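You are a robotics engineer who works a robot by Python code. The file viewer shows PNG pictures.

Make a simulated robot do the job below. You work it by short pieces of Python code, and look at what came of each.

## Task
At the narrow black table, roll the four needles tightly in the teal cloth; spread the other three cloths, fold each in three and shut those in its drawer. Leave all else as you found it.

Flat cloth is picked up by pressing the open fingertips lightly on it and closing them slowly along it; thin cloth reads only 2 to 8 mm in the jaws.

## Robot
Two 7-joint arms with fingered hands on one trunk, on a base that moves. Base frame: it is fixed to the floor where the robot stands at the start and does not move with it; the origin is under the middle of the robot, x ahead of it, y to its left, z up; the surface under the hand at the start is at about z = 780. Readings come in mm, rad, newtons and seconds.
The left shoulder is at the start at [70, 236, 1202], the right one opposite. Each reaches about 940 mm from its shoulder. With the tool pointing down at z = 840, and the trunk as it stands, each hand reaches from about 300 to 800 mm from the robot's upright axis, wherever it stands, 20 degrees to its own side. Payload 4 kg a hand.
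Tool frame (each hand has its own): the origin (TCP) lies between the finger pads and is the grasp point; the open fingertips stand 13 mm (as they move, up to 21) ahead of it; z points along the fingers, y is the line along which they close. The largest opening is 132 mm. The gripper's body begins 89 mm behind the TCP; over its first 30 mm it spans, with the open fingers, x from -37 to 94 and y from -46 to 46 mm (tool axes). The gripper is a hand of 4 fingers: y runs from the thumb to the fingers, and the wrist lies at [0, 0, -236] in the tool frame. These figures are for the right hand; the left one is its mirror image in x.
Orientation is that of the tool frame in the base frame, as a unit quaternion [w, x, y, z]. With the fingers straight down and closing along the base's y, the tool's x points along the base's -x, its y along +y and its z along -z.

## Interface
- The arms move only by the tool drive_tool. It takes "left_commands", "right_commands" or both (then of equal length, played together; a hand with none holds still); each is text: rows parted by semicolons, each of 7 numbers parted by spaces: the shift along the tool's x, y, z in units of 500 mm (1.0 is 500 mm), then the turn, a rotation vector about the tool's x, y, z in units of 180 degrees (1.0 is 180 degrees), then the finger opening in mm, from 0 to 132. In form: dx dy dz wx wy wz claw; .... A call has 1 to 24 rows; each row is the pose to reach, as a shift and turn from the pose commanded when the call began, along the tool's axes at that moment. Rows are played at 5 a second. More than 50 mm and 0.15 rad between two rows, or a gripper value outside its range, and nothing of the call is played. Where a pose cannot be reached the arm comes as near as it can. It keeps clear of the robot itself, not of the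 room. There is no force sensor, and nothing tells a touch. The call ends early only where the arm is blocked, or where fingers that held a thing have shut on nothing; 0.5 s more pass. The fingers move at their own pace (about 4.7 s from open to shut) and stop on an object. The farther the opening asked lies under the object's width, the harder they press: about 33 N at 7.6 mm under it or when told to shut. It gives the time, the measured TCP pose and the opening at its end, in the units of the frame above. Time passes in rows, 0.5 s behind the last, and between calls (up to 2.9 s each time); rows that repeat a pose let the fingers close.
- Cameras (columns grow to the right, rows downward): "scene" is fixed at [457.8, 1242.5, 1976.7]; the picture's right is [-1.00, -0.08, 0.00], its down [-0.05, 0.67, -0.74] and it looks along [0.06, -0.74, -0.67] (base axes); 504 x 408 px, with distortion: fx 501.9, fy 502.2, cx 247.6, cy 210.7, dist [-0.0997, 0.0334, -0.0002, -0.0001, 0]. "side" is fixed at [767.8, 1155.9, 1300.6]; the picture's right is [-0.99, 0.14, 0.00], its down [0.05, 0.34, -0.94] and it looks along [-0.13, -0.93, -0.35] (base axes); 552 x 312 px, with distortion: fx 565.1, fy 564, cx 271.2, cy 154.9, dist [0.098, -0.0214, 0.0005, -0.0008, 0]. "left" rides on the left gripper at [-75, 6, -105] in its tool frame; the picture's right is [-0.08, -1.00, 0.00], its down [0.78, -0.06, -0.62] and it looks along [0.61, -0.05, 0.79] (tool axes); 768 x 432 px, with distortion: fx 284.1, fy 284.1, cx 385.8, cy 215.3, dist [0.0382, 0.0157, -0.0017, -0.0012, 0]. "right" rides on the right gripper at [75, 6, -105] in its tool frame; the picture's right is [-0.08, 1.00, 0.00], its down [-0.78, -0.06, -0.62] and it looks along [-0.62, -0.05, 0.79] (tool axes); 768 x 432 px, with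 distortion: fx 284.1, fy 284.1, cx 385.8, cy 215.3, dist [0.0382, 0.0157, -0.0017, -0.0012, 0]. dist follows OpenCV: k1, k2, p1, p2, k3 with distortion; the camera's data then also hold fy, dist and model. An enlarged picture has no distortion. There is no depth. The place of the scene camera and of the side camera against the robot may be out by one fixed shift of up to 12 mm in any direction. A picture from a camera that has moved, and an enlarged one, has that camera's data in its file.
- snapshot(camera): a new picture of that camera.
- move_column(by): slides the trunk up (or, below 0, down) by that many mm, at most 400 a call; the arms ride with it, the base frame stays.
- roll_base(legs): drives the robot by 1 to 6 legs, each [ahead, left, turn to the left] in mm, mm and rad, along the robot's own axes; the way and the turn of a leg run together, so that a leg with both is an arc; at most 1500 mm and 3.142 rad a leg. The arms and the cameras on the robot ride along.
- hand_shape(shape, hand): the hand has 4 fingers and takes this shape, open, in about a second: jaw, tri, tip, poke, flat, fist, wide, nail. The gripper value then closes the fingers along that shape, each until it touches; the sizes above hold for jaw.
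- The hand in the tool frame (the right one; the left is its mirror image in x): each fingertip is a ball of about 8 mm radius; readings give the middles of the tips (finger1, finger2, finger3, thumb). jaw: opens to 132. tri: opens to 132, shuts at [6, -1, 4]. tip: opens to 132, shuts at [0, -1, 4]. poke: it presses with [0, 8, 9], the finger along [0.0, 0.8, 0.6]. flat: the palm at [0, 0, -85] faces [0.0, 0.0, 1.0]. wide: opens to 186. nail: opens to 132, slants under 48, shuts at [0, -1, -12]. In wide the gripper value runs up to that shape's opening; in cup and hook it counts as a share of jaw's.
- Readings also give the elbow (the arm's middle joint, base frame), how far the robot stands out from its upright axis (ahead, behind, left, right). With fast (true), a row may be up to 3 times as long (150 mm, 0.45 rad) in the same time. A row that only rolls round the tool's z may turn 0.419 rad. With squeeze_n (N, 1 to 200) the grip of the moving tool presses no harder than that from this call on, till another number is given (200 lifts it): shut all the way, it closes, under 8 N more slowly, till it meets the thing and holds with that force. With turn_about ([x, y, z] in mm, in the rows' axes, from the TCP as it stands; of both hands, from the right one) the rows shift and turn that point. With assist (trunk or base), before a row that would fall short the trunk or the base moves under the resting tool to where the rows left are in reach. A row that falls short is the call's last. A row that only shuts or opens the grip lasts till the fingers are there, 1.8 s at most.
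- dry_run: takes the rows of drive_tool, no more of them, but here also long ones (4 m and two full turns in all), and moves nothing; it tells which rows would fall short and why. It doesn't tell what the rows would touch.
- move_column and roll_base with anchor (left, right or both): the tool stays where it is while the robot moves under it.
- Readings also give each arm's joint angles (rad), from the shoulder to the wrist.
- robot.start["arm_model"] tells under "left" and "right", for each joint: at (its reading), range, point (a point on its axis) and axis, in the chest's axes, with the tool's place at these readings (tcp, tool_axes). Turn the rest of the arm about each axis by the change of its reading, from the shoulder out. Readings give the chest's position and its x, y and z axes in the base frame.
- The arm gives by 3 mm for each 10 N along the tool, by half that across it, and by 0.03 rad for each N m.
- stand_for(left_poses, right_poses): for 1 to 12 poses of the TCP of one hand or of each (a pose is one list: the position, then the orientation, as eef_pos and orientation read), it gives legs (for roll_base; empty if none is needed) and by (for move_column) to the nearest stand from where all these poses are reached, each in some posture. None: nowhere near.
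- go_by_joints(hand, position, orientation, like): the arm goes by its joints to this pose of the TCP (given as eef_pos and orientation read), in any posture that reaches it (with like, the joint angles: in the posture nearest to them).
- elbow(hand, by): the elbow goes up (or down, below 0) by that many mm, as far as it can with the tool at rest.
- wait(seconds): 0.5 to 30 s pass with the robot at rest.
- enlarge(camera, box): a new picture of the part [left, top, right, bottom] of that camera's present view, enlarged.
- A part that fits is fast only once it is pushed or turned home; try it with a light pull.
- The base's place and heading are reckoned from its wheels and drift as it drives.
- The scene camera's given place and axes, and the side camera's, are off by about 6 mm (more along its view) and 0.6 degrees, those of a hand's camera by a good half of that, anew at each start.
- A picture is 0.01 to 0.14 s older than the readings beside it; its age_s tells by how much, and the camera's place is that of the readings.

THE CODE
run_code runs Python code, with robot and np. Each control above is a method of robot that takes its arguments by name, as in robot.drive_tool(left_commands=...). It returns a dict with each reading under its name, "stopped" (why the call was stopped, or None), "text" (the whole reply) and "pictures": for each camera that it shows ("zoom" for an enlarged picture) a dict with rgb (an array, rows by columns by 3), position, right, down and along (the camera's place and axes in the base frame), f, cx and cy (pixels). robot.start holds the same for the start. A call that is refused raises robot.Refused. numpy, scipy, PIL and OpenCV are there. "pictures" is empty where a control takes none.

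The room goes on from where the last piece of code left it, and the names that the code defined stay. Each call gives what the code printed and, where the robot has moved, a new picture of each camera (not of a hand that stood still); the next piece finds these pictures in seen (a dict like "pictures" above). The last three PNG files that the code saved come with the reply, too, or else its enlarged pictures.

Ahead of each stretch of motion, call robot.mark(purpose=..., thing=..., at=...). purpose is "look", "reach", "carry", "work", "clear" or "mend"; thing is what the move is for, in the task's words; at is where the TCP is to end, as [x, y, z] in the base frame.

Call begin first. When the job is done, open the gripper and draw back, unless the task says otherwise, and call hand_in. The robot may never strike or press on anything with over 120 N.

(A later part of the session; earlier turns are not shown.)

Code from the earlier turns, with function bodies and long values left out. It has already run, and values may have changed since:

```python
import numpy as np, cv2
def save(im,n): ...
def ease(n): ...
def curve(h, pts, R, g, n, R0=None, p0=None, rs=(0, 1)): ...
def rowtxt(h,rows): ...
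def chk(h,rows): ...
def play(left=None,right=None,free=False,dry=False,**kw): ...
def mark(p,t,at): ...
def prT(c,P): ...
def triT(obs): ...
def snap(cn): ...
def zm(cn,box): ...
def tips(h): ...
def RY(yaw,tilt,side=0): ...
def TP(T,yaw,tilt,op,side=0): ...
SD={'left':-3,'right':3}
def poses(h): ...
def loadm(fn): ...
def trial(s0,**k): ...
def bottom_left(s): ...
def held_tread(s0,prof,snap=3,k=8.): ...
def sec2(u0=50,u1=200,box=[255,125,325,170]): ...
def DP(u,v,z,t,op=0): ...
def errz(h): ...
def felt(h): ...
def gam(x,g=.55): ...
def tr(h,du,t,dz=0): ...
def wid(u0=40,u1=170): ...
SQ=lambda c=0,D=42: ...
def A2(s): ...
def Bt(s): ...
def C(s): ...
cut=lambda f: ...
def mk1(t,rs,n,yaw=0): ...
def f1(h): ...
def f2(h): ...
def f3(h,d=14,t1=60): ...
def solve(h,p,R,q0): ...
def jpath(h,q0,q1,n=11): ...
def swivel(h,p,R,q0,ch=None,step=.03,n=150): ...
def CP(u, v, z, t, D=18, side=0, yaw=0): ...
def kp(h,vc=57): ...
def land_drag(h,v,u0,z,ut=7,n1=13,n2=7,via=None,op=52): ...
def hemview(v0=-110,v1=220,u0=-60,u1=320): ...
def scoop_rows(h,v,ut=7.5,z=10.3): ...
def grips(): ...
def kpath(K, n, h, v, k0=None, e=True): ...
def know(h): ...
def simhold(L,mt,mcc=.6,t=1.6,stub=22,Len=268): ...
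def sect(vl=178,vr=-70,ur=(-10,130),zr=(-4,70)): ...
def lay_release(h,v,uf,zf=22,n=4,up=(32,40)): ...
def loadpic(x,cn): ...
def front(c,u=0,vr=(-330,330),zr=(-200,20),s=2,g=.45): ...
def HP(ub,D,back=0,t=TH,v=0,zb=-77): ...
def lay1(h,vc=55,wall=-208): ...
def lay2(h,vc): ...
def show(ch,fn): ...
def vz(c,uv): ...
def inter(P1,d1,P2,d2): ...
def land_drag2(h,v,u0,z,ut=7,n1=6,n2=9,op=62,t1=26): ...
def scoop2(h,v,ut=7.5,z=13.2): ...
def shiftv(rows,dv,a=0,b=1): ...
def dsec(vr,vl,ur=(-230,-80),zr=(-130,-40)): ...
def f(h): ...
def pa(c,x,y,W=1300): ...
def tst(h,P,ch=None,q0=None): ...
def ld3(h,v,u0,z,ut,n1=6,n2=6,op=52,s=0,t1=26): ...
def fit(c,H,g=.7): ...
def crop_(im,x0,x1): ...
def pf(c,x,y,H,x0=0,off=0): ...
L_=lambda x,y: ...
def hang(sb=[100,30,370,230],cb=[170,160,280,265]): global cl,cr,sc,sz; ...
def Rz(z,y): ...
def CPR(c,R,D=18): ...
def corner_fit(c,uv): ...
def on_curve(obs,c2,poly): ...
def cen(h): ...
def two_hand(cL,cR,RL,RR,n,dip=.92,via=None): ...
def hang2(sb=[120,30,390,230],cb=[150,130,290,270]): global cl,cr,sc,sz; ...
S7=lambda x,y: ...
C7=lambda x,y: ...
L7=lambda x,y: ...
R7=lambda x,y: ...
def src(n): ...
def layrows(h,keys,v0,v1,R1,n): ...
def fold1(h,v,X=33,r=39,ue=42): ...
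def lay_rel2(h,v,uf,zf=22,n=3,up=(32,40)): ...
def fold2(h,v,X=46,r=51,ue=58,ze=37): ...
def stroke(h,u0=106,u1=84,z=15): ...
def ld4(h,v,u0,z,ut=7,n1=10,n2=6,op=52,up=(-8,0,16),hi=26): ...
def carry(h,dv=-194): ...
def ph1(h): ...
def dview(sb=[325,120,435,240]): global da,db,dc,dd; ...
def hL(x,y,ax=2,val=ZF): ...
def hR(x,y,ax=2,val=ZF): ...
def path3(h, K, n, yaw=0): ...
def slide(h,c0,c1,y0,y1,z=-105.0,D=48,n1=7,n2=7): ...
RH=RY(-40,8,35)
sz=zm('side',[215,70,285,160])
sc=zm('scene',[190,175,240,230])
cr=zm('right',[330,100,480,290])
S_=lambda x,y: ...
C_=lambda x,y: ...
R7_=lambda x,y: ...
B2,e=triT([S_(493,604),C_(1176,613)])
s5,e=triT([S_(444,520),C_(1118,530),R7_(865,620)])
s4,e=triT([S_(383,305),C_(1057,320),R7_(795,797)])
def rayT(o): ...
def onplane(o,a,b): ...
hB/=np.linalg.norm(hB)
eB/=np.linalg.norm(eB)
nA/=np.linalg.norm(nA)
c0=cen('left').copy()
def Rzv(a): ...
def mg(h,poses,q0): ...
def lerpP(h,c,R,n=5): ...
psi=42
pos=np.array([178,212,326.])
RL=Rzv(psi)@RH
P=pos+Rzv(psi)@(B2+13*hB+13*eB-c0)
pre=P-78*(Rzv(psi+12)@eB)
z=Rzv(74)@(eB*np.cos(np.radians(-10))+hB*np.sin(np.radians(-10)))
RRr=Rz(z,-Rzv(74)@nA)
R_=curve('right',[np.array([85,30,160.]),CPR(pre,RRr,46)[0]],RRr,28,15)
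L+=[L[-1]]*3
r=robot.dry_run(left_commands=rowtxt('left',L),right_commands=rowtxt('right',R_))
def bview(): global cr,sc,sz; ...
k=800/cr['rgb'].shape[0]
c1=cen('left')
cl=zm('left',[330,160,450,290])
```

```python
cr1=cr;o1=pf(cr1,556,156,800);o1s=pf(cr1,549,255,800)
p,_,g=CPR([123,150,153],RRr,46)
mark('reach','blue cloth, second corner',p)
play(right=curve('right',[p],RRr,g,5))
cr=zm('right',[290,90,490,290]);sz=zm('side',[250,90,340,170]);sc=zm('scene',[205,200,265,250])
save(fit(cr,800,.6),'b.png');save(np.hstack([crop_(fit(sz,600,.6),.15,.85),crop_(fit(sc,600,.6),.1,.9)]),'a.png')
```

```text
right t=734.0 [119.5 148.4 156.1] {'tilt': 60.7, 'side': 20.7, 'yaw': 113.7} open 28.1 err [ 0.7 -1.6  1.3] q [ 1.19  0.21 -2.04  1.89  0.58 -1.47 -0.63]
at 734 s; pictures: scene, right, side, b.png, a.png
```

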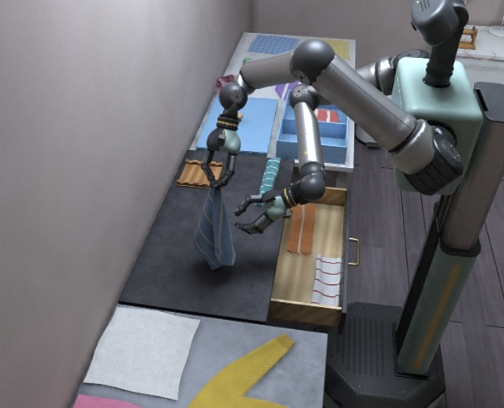

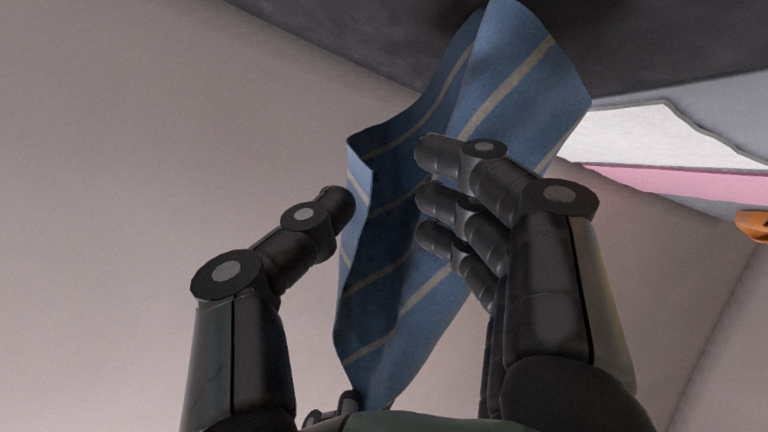

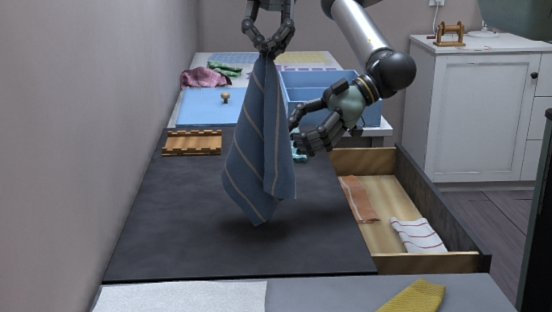

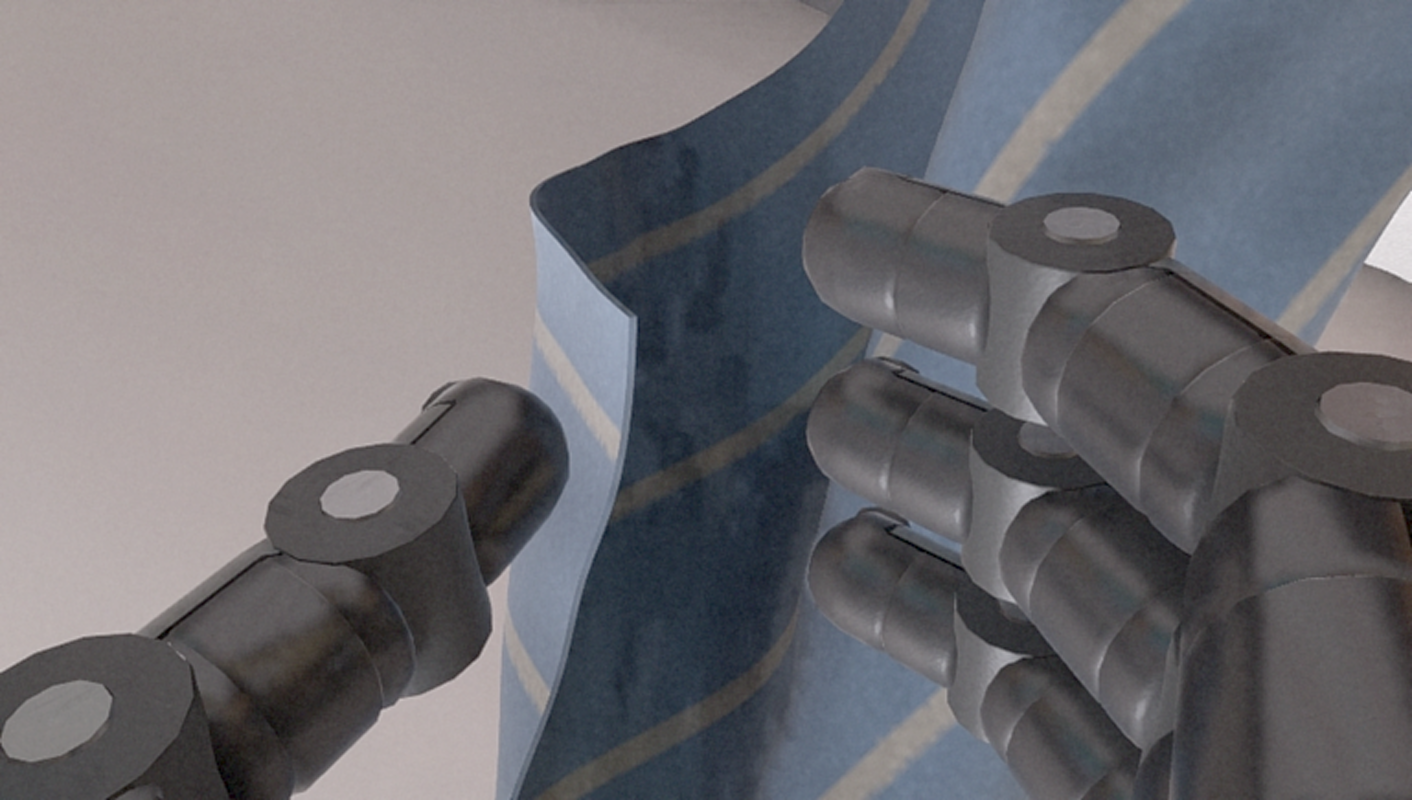

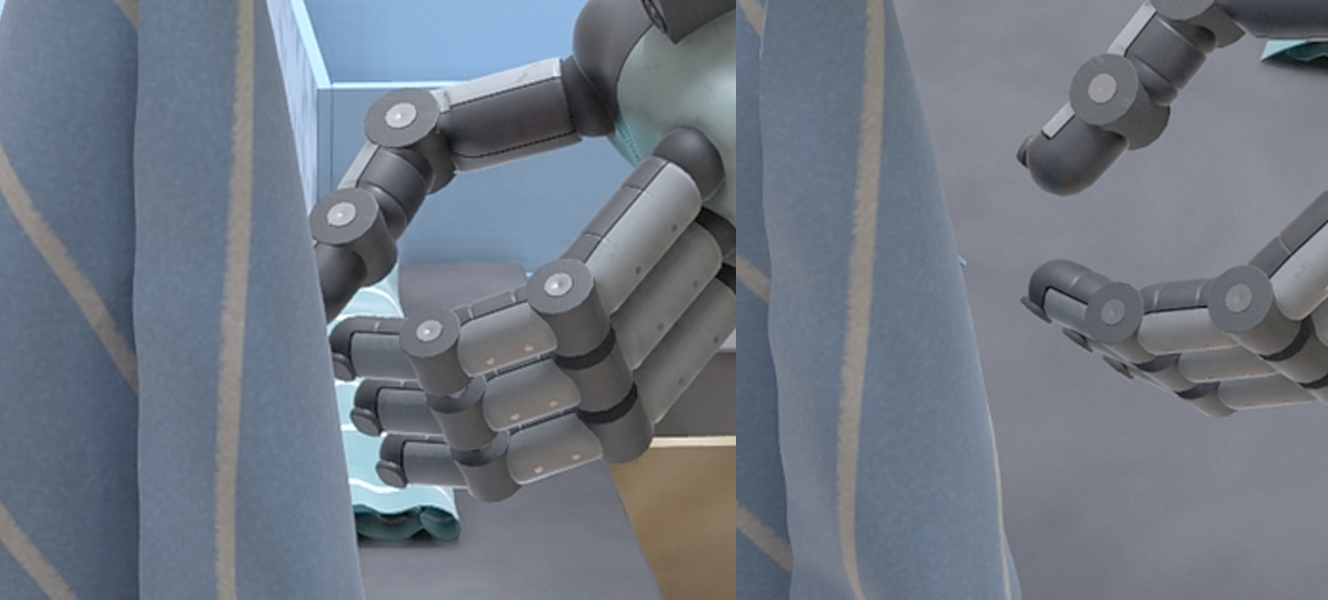

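```python
W1=crop_(fit(sz,600),.15,.85).shape[1]
o2=pf(cr,634,318,800);o2s=pf(cr,621,450,800);o3=pf(sc,966,265,600,.1,W1)
print(triT([o1,o2]),triT([o1,o2,o3]),triT([o2,o3]),triT([o1s,o2s]))
print('bend',triT([pf(cr1,503,108,800),pf(cr,532,198,800)]))
# where the lobe's stripes meet its inner outline
print('lobe s3',triT([pf(cr1,720,245,800),pf(cr,868,335,800)]),'lobe s2',triT([pf(cr1,648,590,800),pf(snap('right'),397,318,432)]))
print(tips('right'))
```

```text
(array([154.8, 150.2, 140.6]), [0.2, 0.2]) (array([153.6, 150.6, 140. ]), [0.8, 1.2, 1.9]) (array([153.5, 150.7, 139.6]), [1.5, 1.5]) (array([161.5, 155.9, 159.9]), [0.0, 0.0])
bend (array([223.4, 147.3, 124. ]), [0.6, 0.6])
lobe s3 (array([227.6, 225.5, 134.3]), [5.2, 5.2]) lobe s2 (array([161.9, 200.6, 232.6]), [1.7, 1.7])
[[107.113 157.37  127.692]
 [115.447 168.563 145.731]
 [124.083 179.069 164.047]
 [131.429 129.41  161.731]]
at 734 s; pictures: none, as the robot has not moved
```

```python
Pc=[170.5,154.5,148]
p,_,g=CPR(Pc,RRr,46)
R_=curve('right',[p],RRr,g,6)+[CPR(Pc,RRr,D) for D in(40,34,28,22,18,18,18)]
mark('reach','blue cloth, second corner',p)
play(right=R_,squeeze_n=12)
cr=zm('right',[290,90,490,290]);sc=zm('scene',[195,190,265,255])
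save(np.hstack([crop_(fit(cr,600,.6),.15,.85),crop_(fit(sc,600,.6),.1,.9)]),'a.png')
```

```text
right t=740.1 [167.1 153.1 150.8] {'tilt': 60.8, 'side': 20.7, 'yaw': 113.6} open 0.0 err [ 0.9 -1.5  1. ] q [ 1.07  0.24 -1.84  1.76  0.46 -1.33 -0.71]
at 740 s; pictures: scene, right, side, a.png
```

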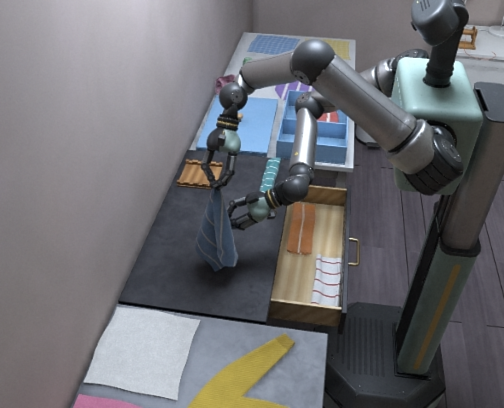

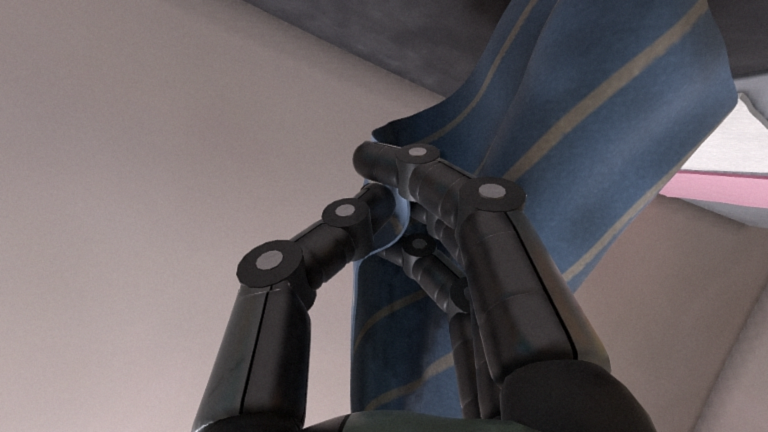

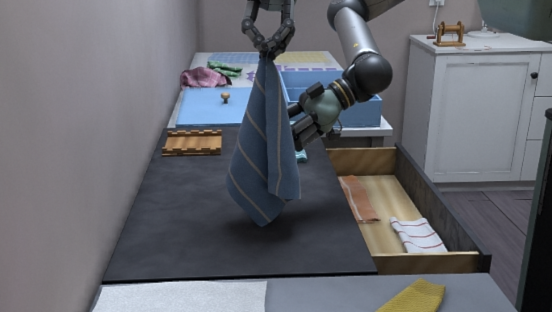

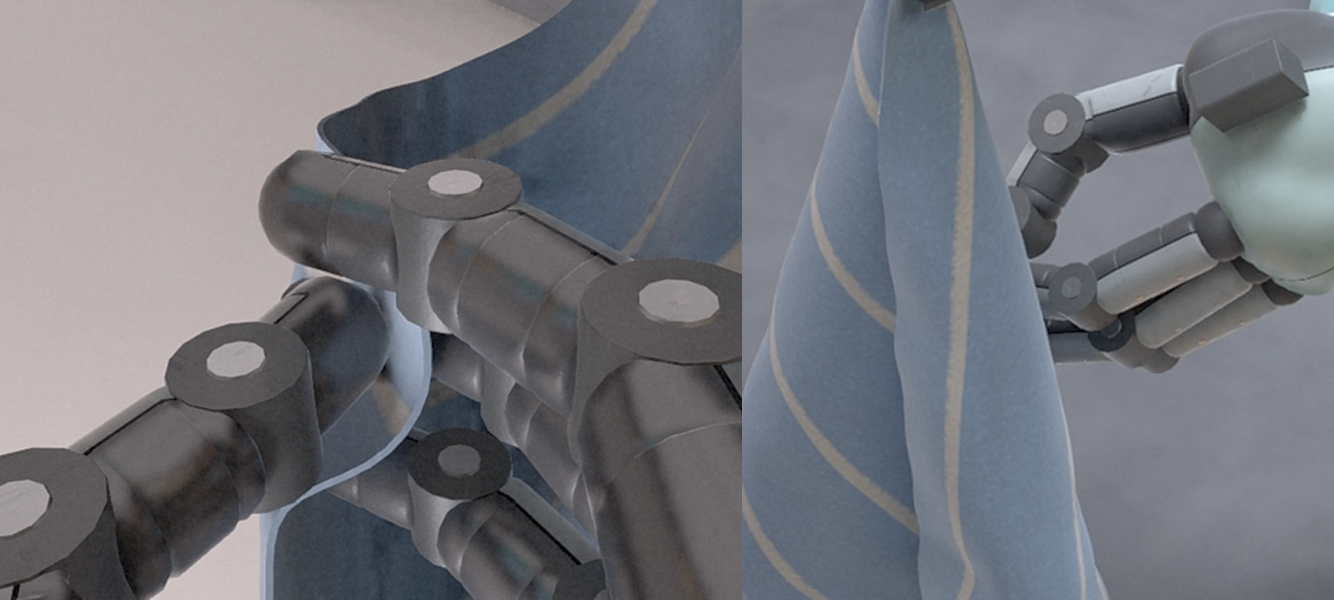

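```python
d=two_hand([-18,178,278],[-18,-26,278],RY(0,0,0),RY(0,0,0),22,dip=.98,via=[25,0,25])
print(chk('left',d['left']),chk('right',d['right']))
print(np.round([np.r_[a[0],b[0]] for a,b in zip(d['left'],d['right'])][::3]))
r=robot.dry_run(left_commands=rowtxt('left',d['left']),right_commands=rowtxt('right',d['right']));print(r['text'][:300])
if 'every row' in r['text']:
    mark('work','spread the blue cloth',[-18,178,282])
    play(**d,squeeze_n=12)
    sz=zm('side',[280,20,460,250]);sc=zm('scene',[240,120,360,290]);cr=zm('right',[230,20,560,432]);cl=zm('left',[220,20,550,432])
    save(np.hstack([crop_(fit(sz,700),.28,.72),crop_(fit(sc,700),.15,.85)]),'a.png');save(np.hstack([crop_(fit(cl,700),.25,.75),crop_(fit(cr,700),.25,.75)]),'b.png')
```

```text
[14.648  0.035] [16.762  0.08 ]
[[174. 210. 332. 163. 149. 154.]
 [161. 210. 340. 151. 125. 172.]
 [142. 210. 346. 133.  95. 196.]
 [115. 207. 345. 108.  62. 222.]
 [ 81. 202. 335.  75.  31. 244.]
 [ 42. 195. 317.  39.   5. 261.]
 [  7. 186. 298.   5. -14. 274.]
 [-19. 178. 282. -19. -26. 282.]]
every row is in reach
left fingertips at the last pose, as now bent (base frame): [[445.0, 183.0, 1077.0], [428.0, 162.0, 1071.0], [441.0, 138.0, 1077.0], [442.0, 161.0, 1076.0]]
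right fingertips at the last pose, as now bent (base frame): [[427.0, -67.0, 1079.0], [414.0, -43.0, 1073.0], [430.0, -21
left t=747.2 [-20.7 178.4 283.1] {'tilt': -0.1, 'side': -0.3, 'yaw': 179.8} open 0.0 err [-1.7  0.4  0.6] q [ 2.28  0.51 -2.1   2.28 -1.05  0.37  0.13]
right t=747.2 [-18.3 -26.9 283.1] {'tilt': -0.0, 'side': 0.2, 'yaw': -179.8} open 0.0 err [ 0.7 -0.9  0.6] q [ 2.12  0.44 -1.89  2.2  -1.22  0.35  0.17]
at 748 s; pictures: scene, right, left, side, a.png, b.png
```

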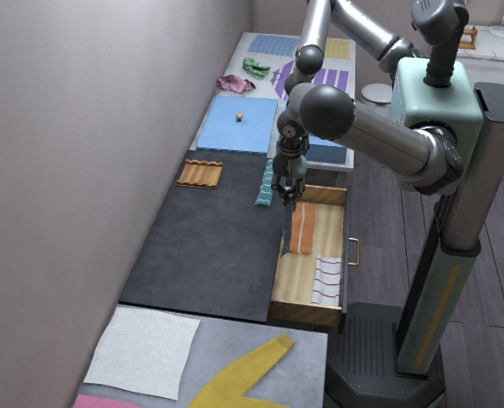

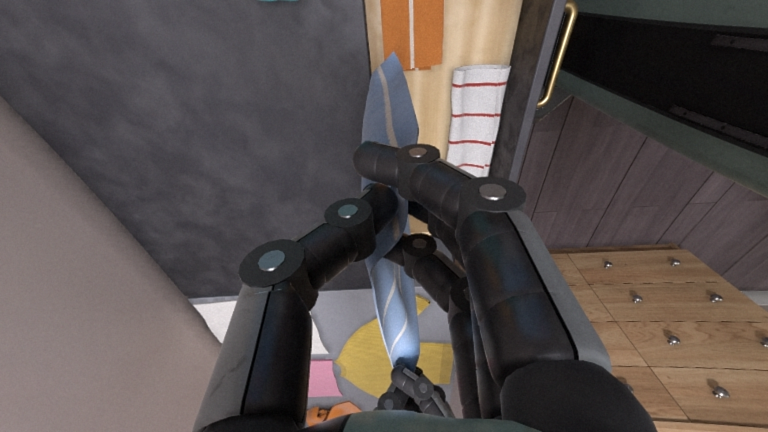

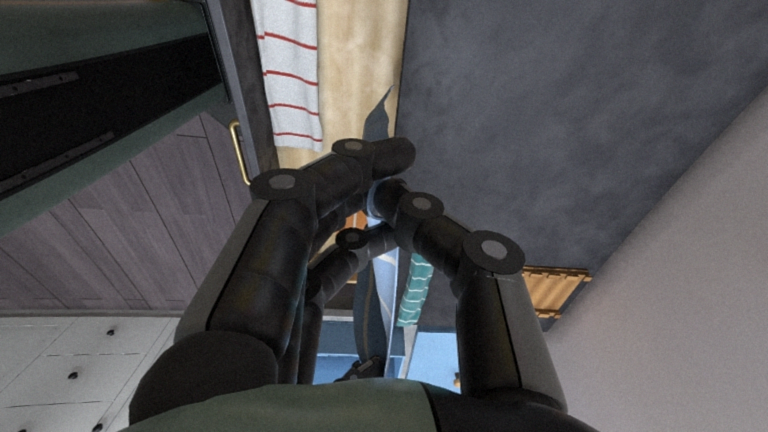

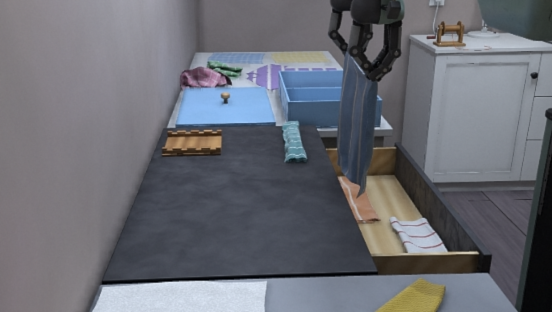

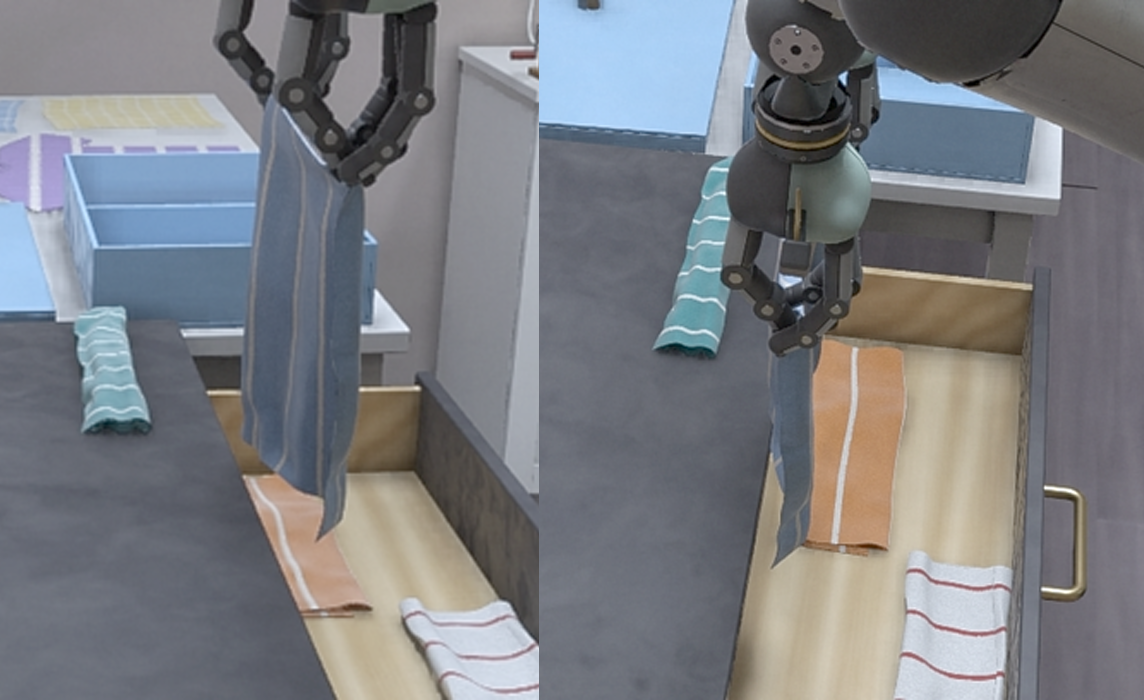

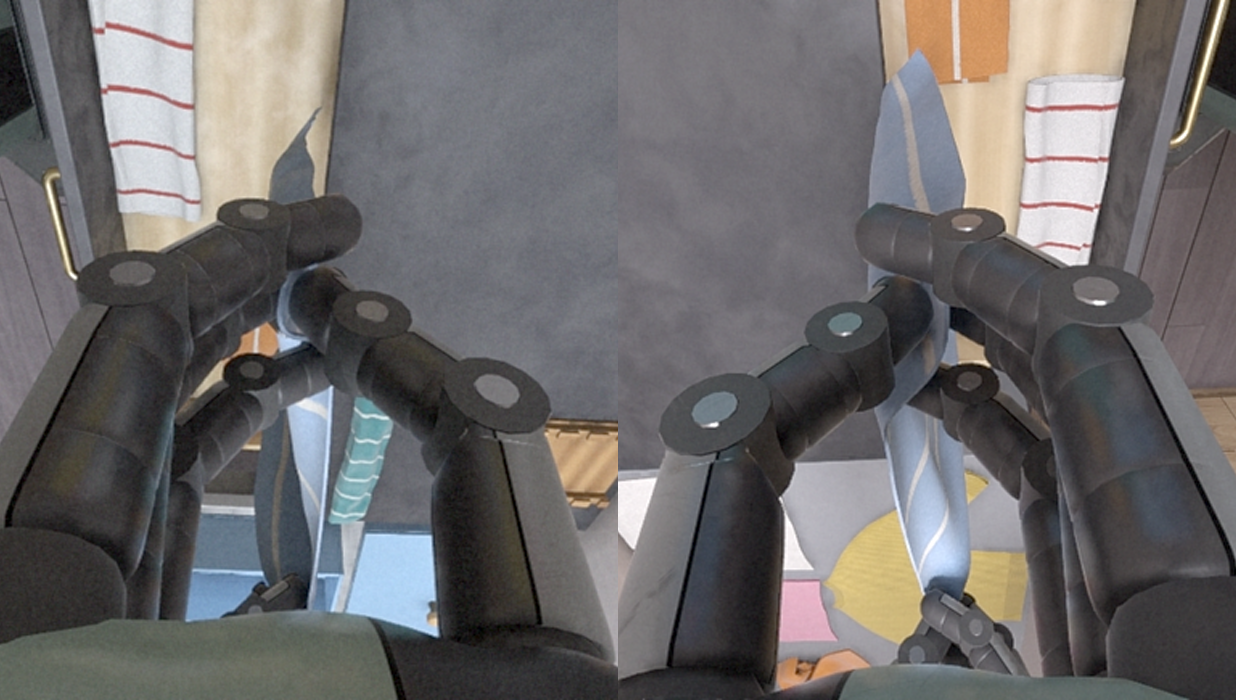

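```python
keys=[(-10,226),(35,170),(115,98),(195,44),(248,25)]
L=layrows('left',keys,178,181,RY(0,-3,-3),21);R_=layrows('right',keys,-26,-29,RY(0,-3,3),21)
print(chk('left',L),chk('right',R_))
r=robot.dry_run(left_commands=rowtxt('left',L),right_commands=rowtxt('right',R_));print(r['text'][:200])
if 'every row' in r['text']:
    mark('work','spread the blue cloth',[248,181,29])
    play(left=L,right=R_,squeeze_n=12)
    hemview(-130,260,-60,320);save(np.vstack([fit(snap('left'),500),fit(snap('right'),500)]),'b.png')
```

```text
[23.027  0.004] [23.027  0.004]
every row is in reach
left fingertips at the last pose, as now bent (base frame): [[711.0, 164.0, 823.0], [694.0, 142.0, 819.0], [707.0, 118.0, 825.0], [708.0, 141.0, 823.0]]
right fingertips at the l
left t=753.9 [247.5 180.8  28.9] {'tilt': -3.3, 'side': -3.1, 'yaw': 179.6} open 0.0 err [ 0.2 -0.5 -0.6] q [ 1.45  0.   -2.28  0.6  -1.02  0.55 -0.79]
right t=753.9 [250.3 -28.6  30.4] {'tilt': -3.1, 'side': 2.9, 'yaw': -179.8} open 0.0 err [3.1 0.6 0.9] q [ 1.42 -0.13 -2.39  0.46 -0.99  0.68 -0.73]
at 754 s; pictures: scene, right, left, side, a.png, b.png
```

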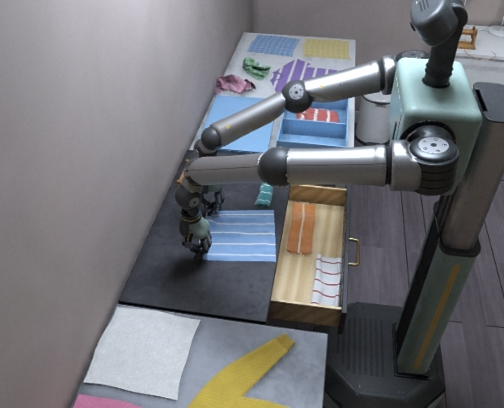

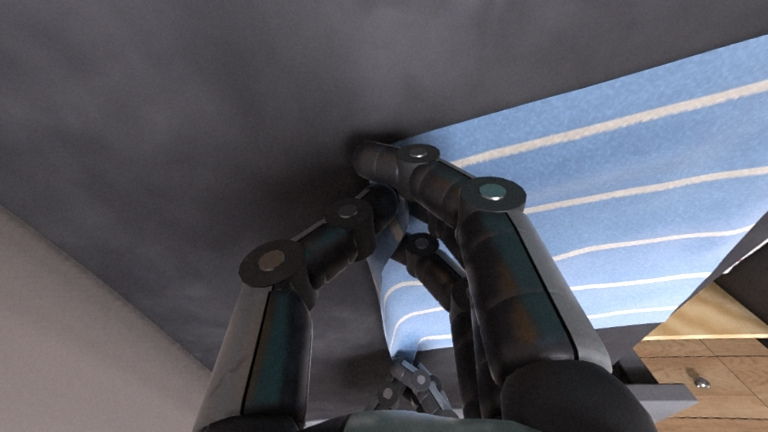

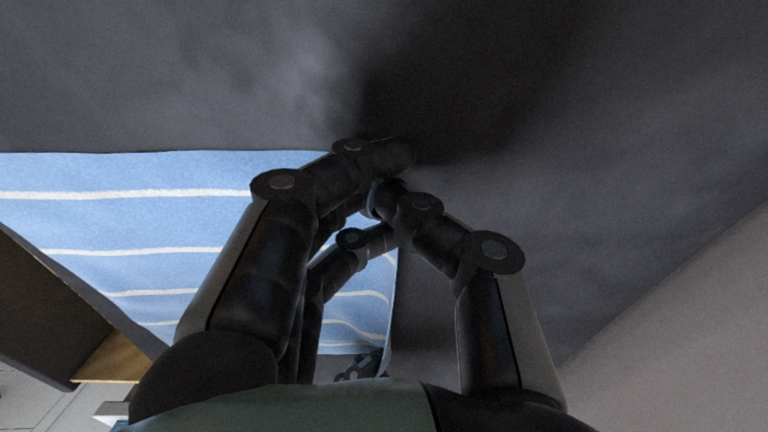

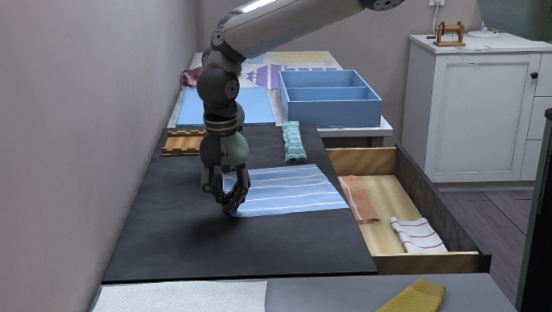

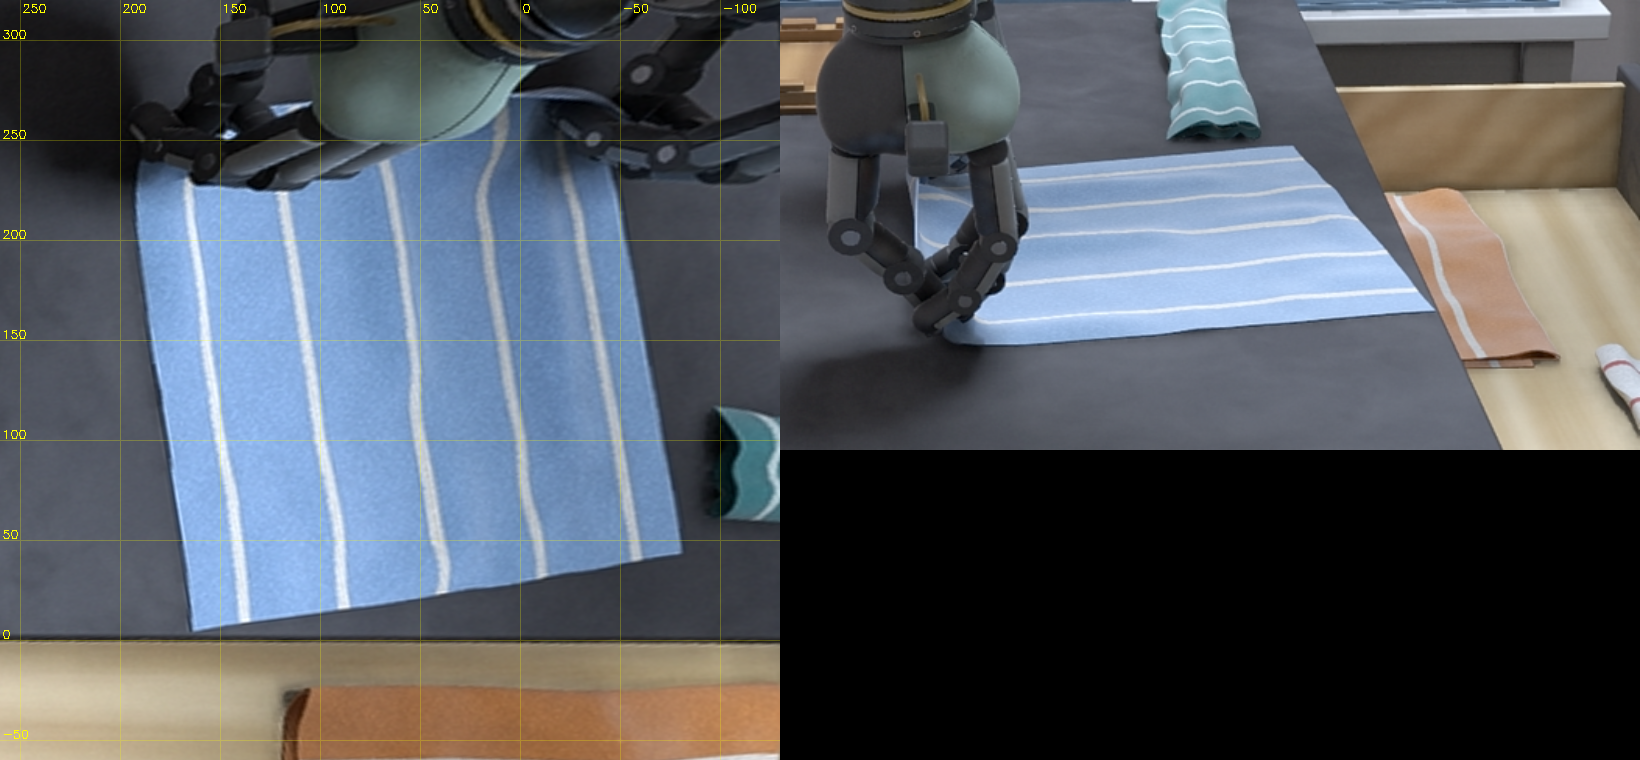

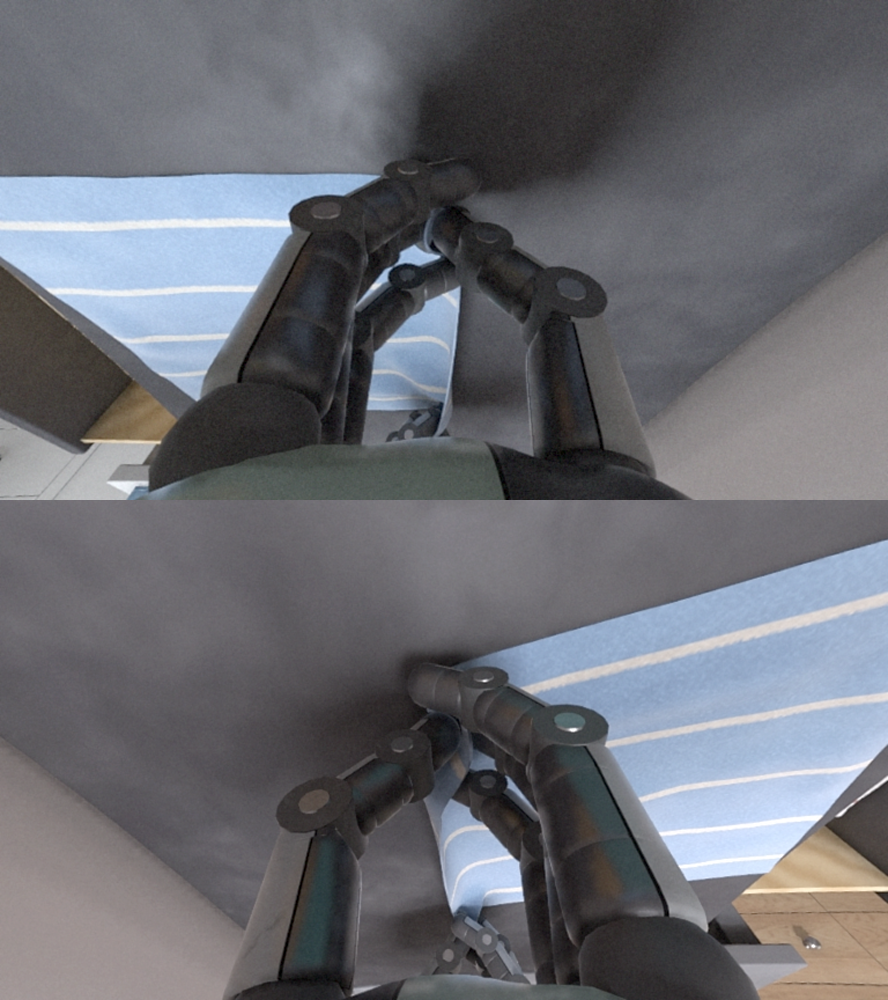

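```python
cL0,cR0=cen('left'),cen('right')
stR=[(1,0,0,-3,30),(3,0,0,-3,34),(7,1,0,-2,39),(13,2,0,-1,44),(21,3,0,2,48),(30,4,1,5,52),(39,5,5,8,56),(46,6,16,10,60),(46,6,38,12,64)]
stL=[(1,0,0,-3,30),(2,0,0,-3,34),(5,0,0,-2,39),(9,1,0,-1,44),(14,2,0,0,48),(20,3,2,2,52),(25,3,8,4,56),(28,3,20,6,60),(26,2,40,8,64)]
R_=[CPR(cR0+[a,b,c],RY(0,t,3),D) for a,b,c,t,D in stR];L=[CPR(cL0+[a,b,c],RY(0,t,-3),D) for a,b,c,t,D in stL]
r=robot.dry_run(left_commands=rowtxt('left',L),right_commands=rowtxt('right',R_));print(r['text'][:200])
if 'every row' in r['text']:
    mark('clear','blue cloth',L[-1][0])
    play(left=L,right=R_)
    hemview(-130,260,-60,320);save(np.vstack([fit(snap('left'),500),fit(snap('right'),500)]),'b.png')
```

```text
every row is in reach
left fingertips at the last pose, as now bent (base frame): [[736.0, 164.0, 864.0], [720.0, 141.0, 857.0], [732.0, 118.0, 866.0], [734.0, 141.0, 864.0]]
right fingertips at the l
left t=756.8 [271.6 181.9  69.9] {'tilt': 8.2, 'side': -3.0, 'yaw': -179.6} open 44.3 err [-0.8 -1.3  0.6] q [ 1.56  0.2  -2.12  0.99 -0.96  0.2  -0.67]
right t=756.8 [291.6 -25.4  68. ] {'tilt': 12.1, 'side': 3.2, 'yaw': 179.4} open 45.1 err [-0.5 -2.2  0.8] q [ 1.52  0.09 -2.07  0.87 -0.95  0.14 -0.68]
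at 757 s; pictures: scene, right, left, side, a.png, b.png
```

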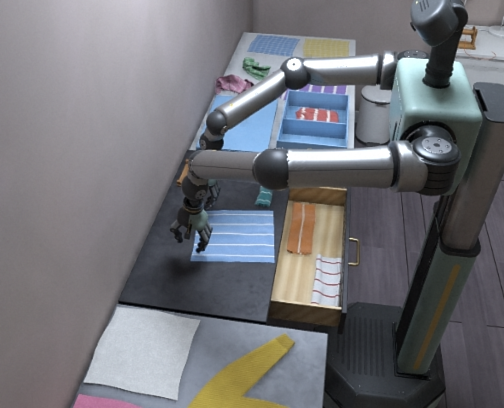

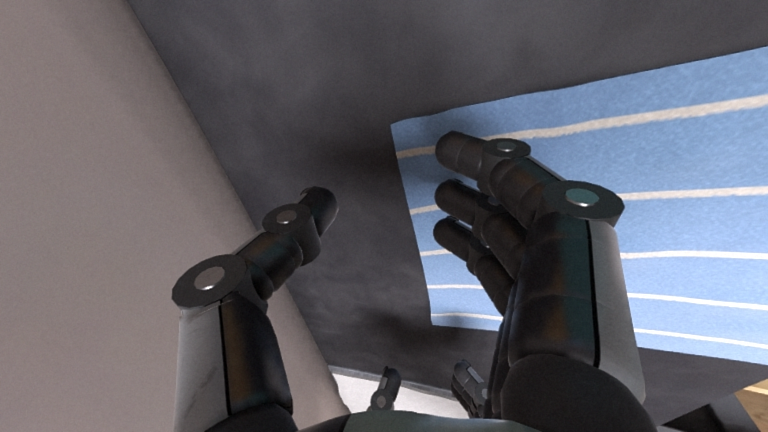

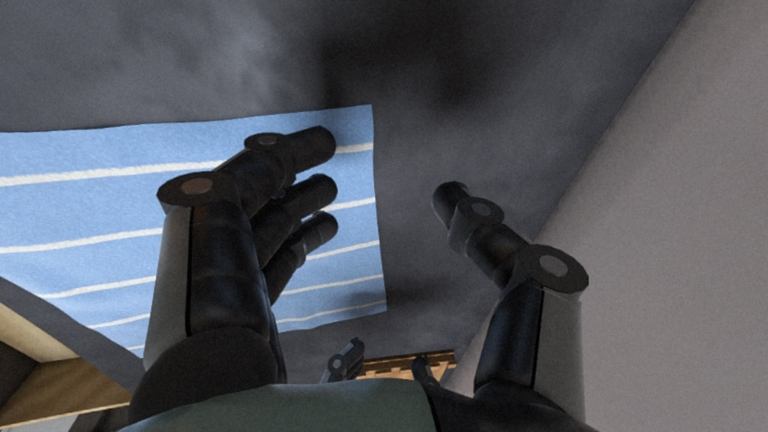

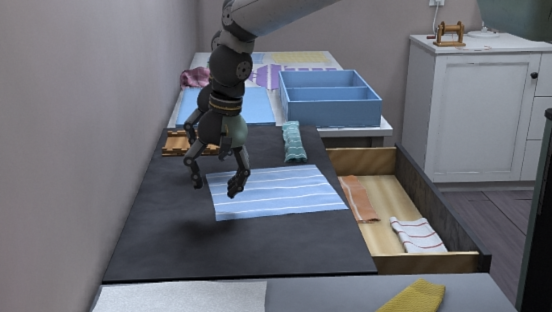

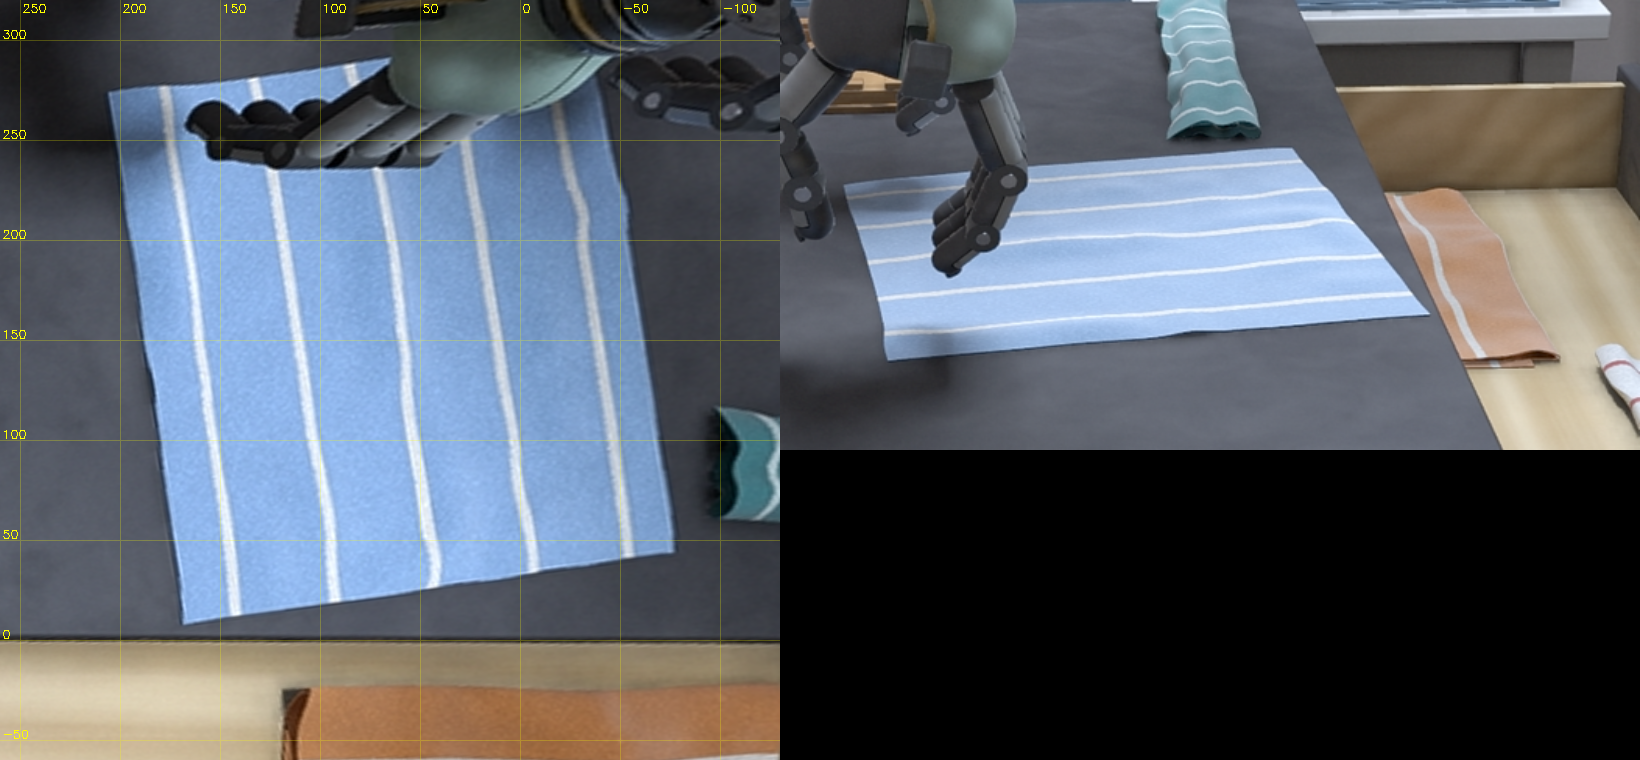

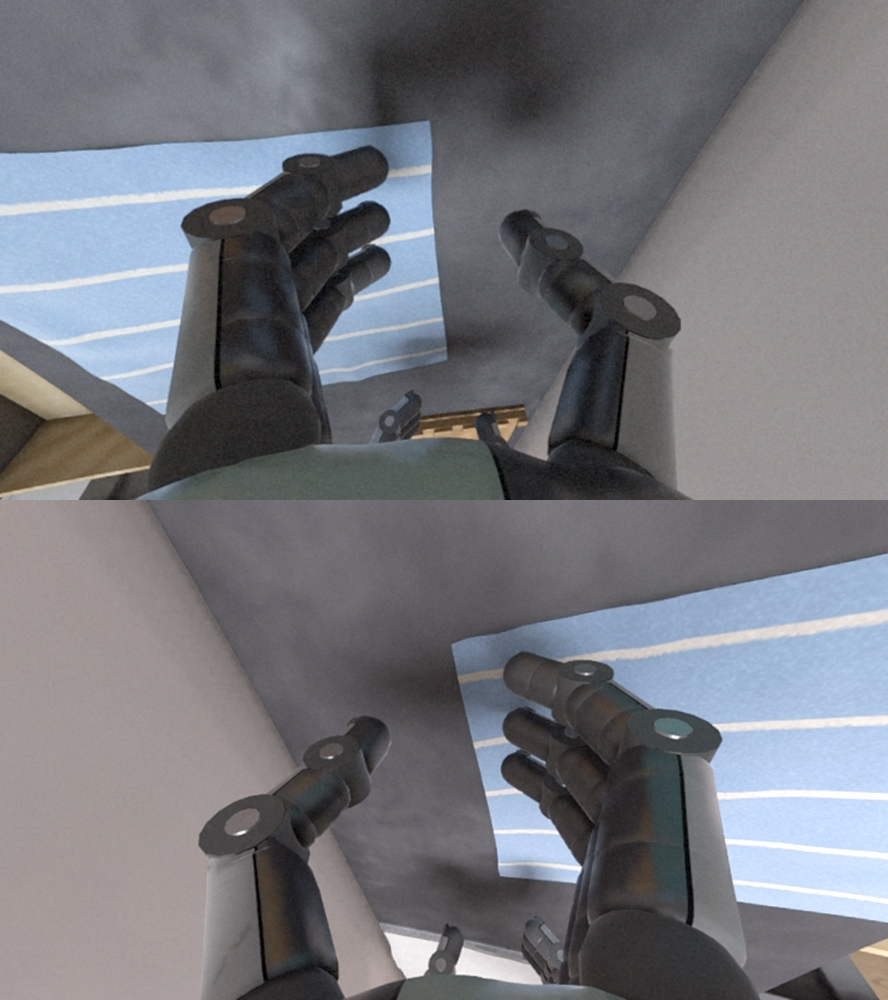

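```python
def ld5(h,a,b,z,n1=12,n2=9,op=52,via=None,ut=7):
    s=SD[h];p1,R1,_=TP([a[0],a[1],z],0,2,op,s)
    rows=curve(h,([] if via is None else [np.array(via,float)])+[p1+[4,0,36],p1],R1,op,n1,rs=(0,.8));rows.append(rows[-1])
    for e in ease(n2): rows.append(TP([a[0]+(ut-a[0])*e,a[1]+(b-a[1])*e,z],0,2+24*e,op,s))
    return rows
VO={'left':162,'right':-10}
L=ld5('left',(45.5,135.5),162.5,9.8,n1=14,via=[170,165,82]);R_=ld5('right',(70.5,-34.5),-10,9.8,n1=14,via=[190,-28,82])
print(chk('left',L),chk('right',R_))
r=robot.dry_run(left_commands=rowtxt('left',L),right_commands=rowtxt('right',R_));print(r['text'][:60])
if 'every row' in r['text']:
    mark('reach','blue cloth, front hem',L[-1][0])
    play(left=L,right=R_)
    hemview(-130,260,-60,320);grips()
```

```text
[33.757  0.058] [32.707  0.058]
every row is in reach
left fingertips at the last pose, as n
left t=762.0 [-29.  161.2  -1. ] {'tilt': 25.9, 'side': -3.3, 'yaw': -178.6} open 51.0 err [-1.8 -0.6  1.4] q [ 1.34  0.43 -2.22  2.12 -0.93 -1.01 -0.02]
right t=762.0 [-27.5 -10.8  -0.5] {'tilt': 26.4, 'side': 3.0, 'yaw': 178.7} open 52.9 err [-0.4 -1.4  1.9] q [ 1.31  0.3  -2.15  2.06 -1.1  -0.98  0.16]
at 762 s; pictures: scene, right, left, side, a.png, z.png
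```

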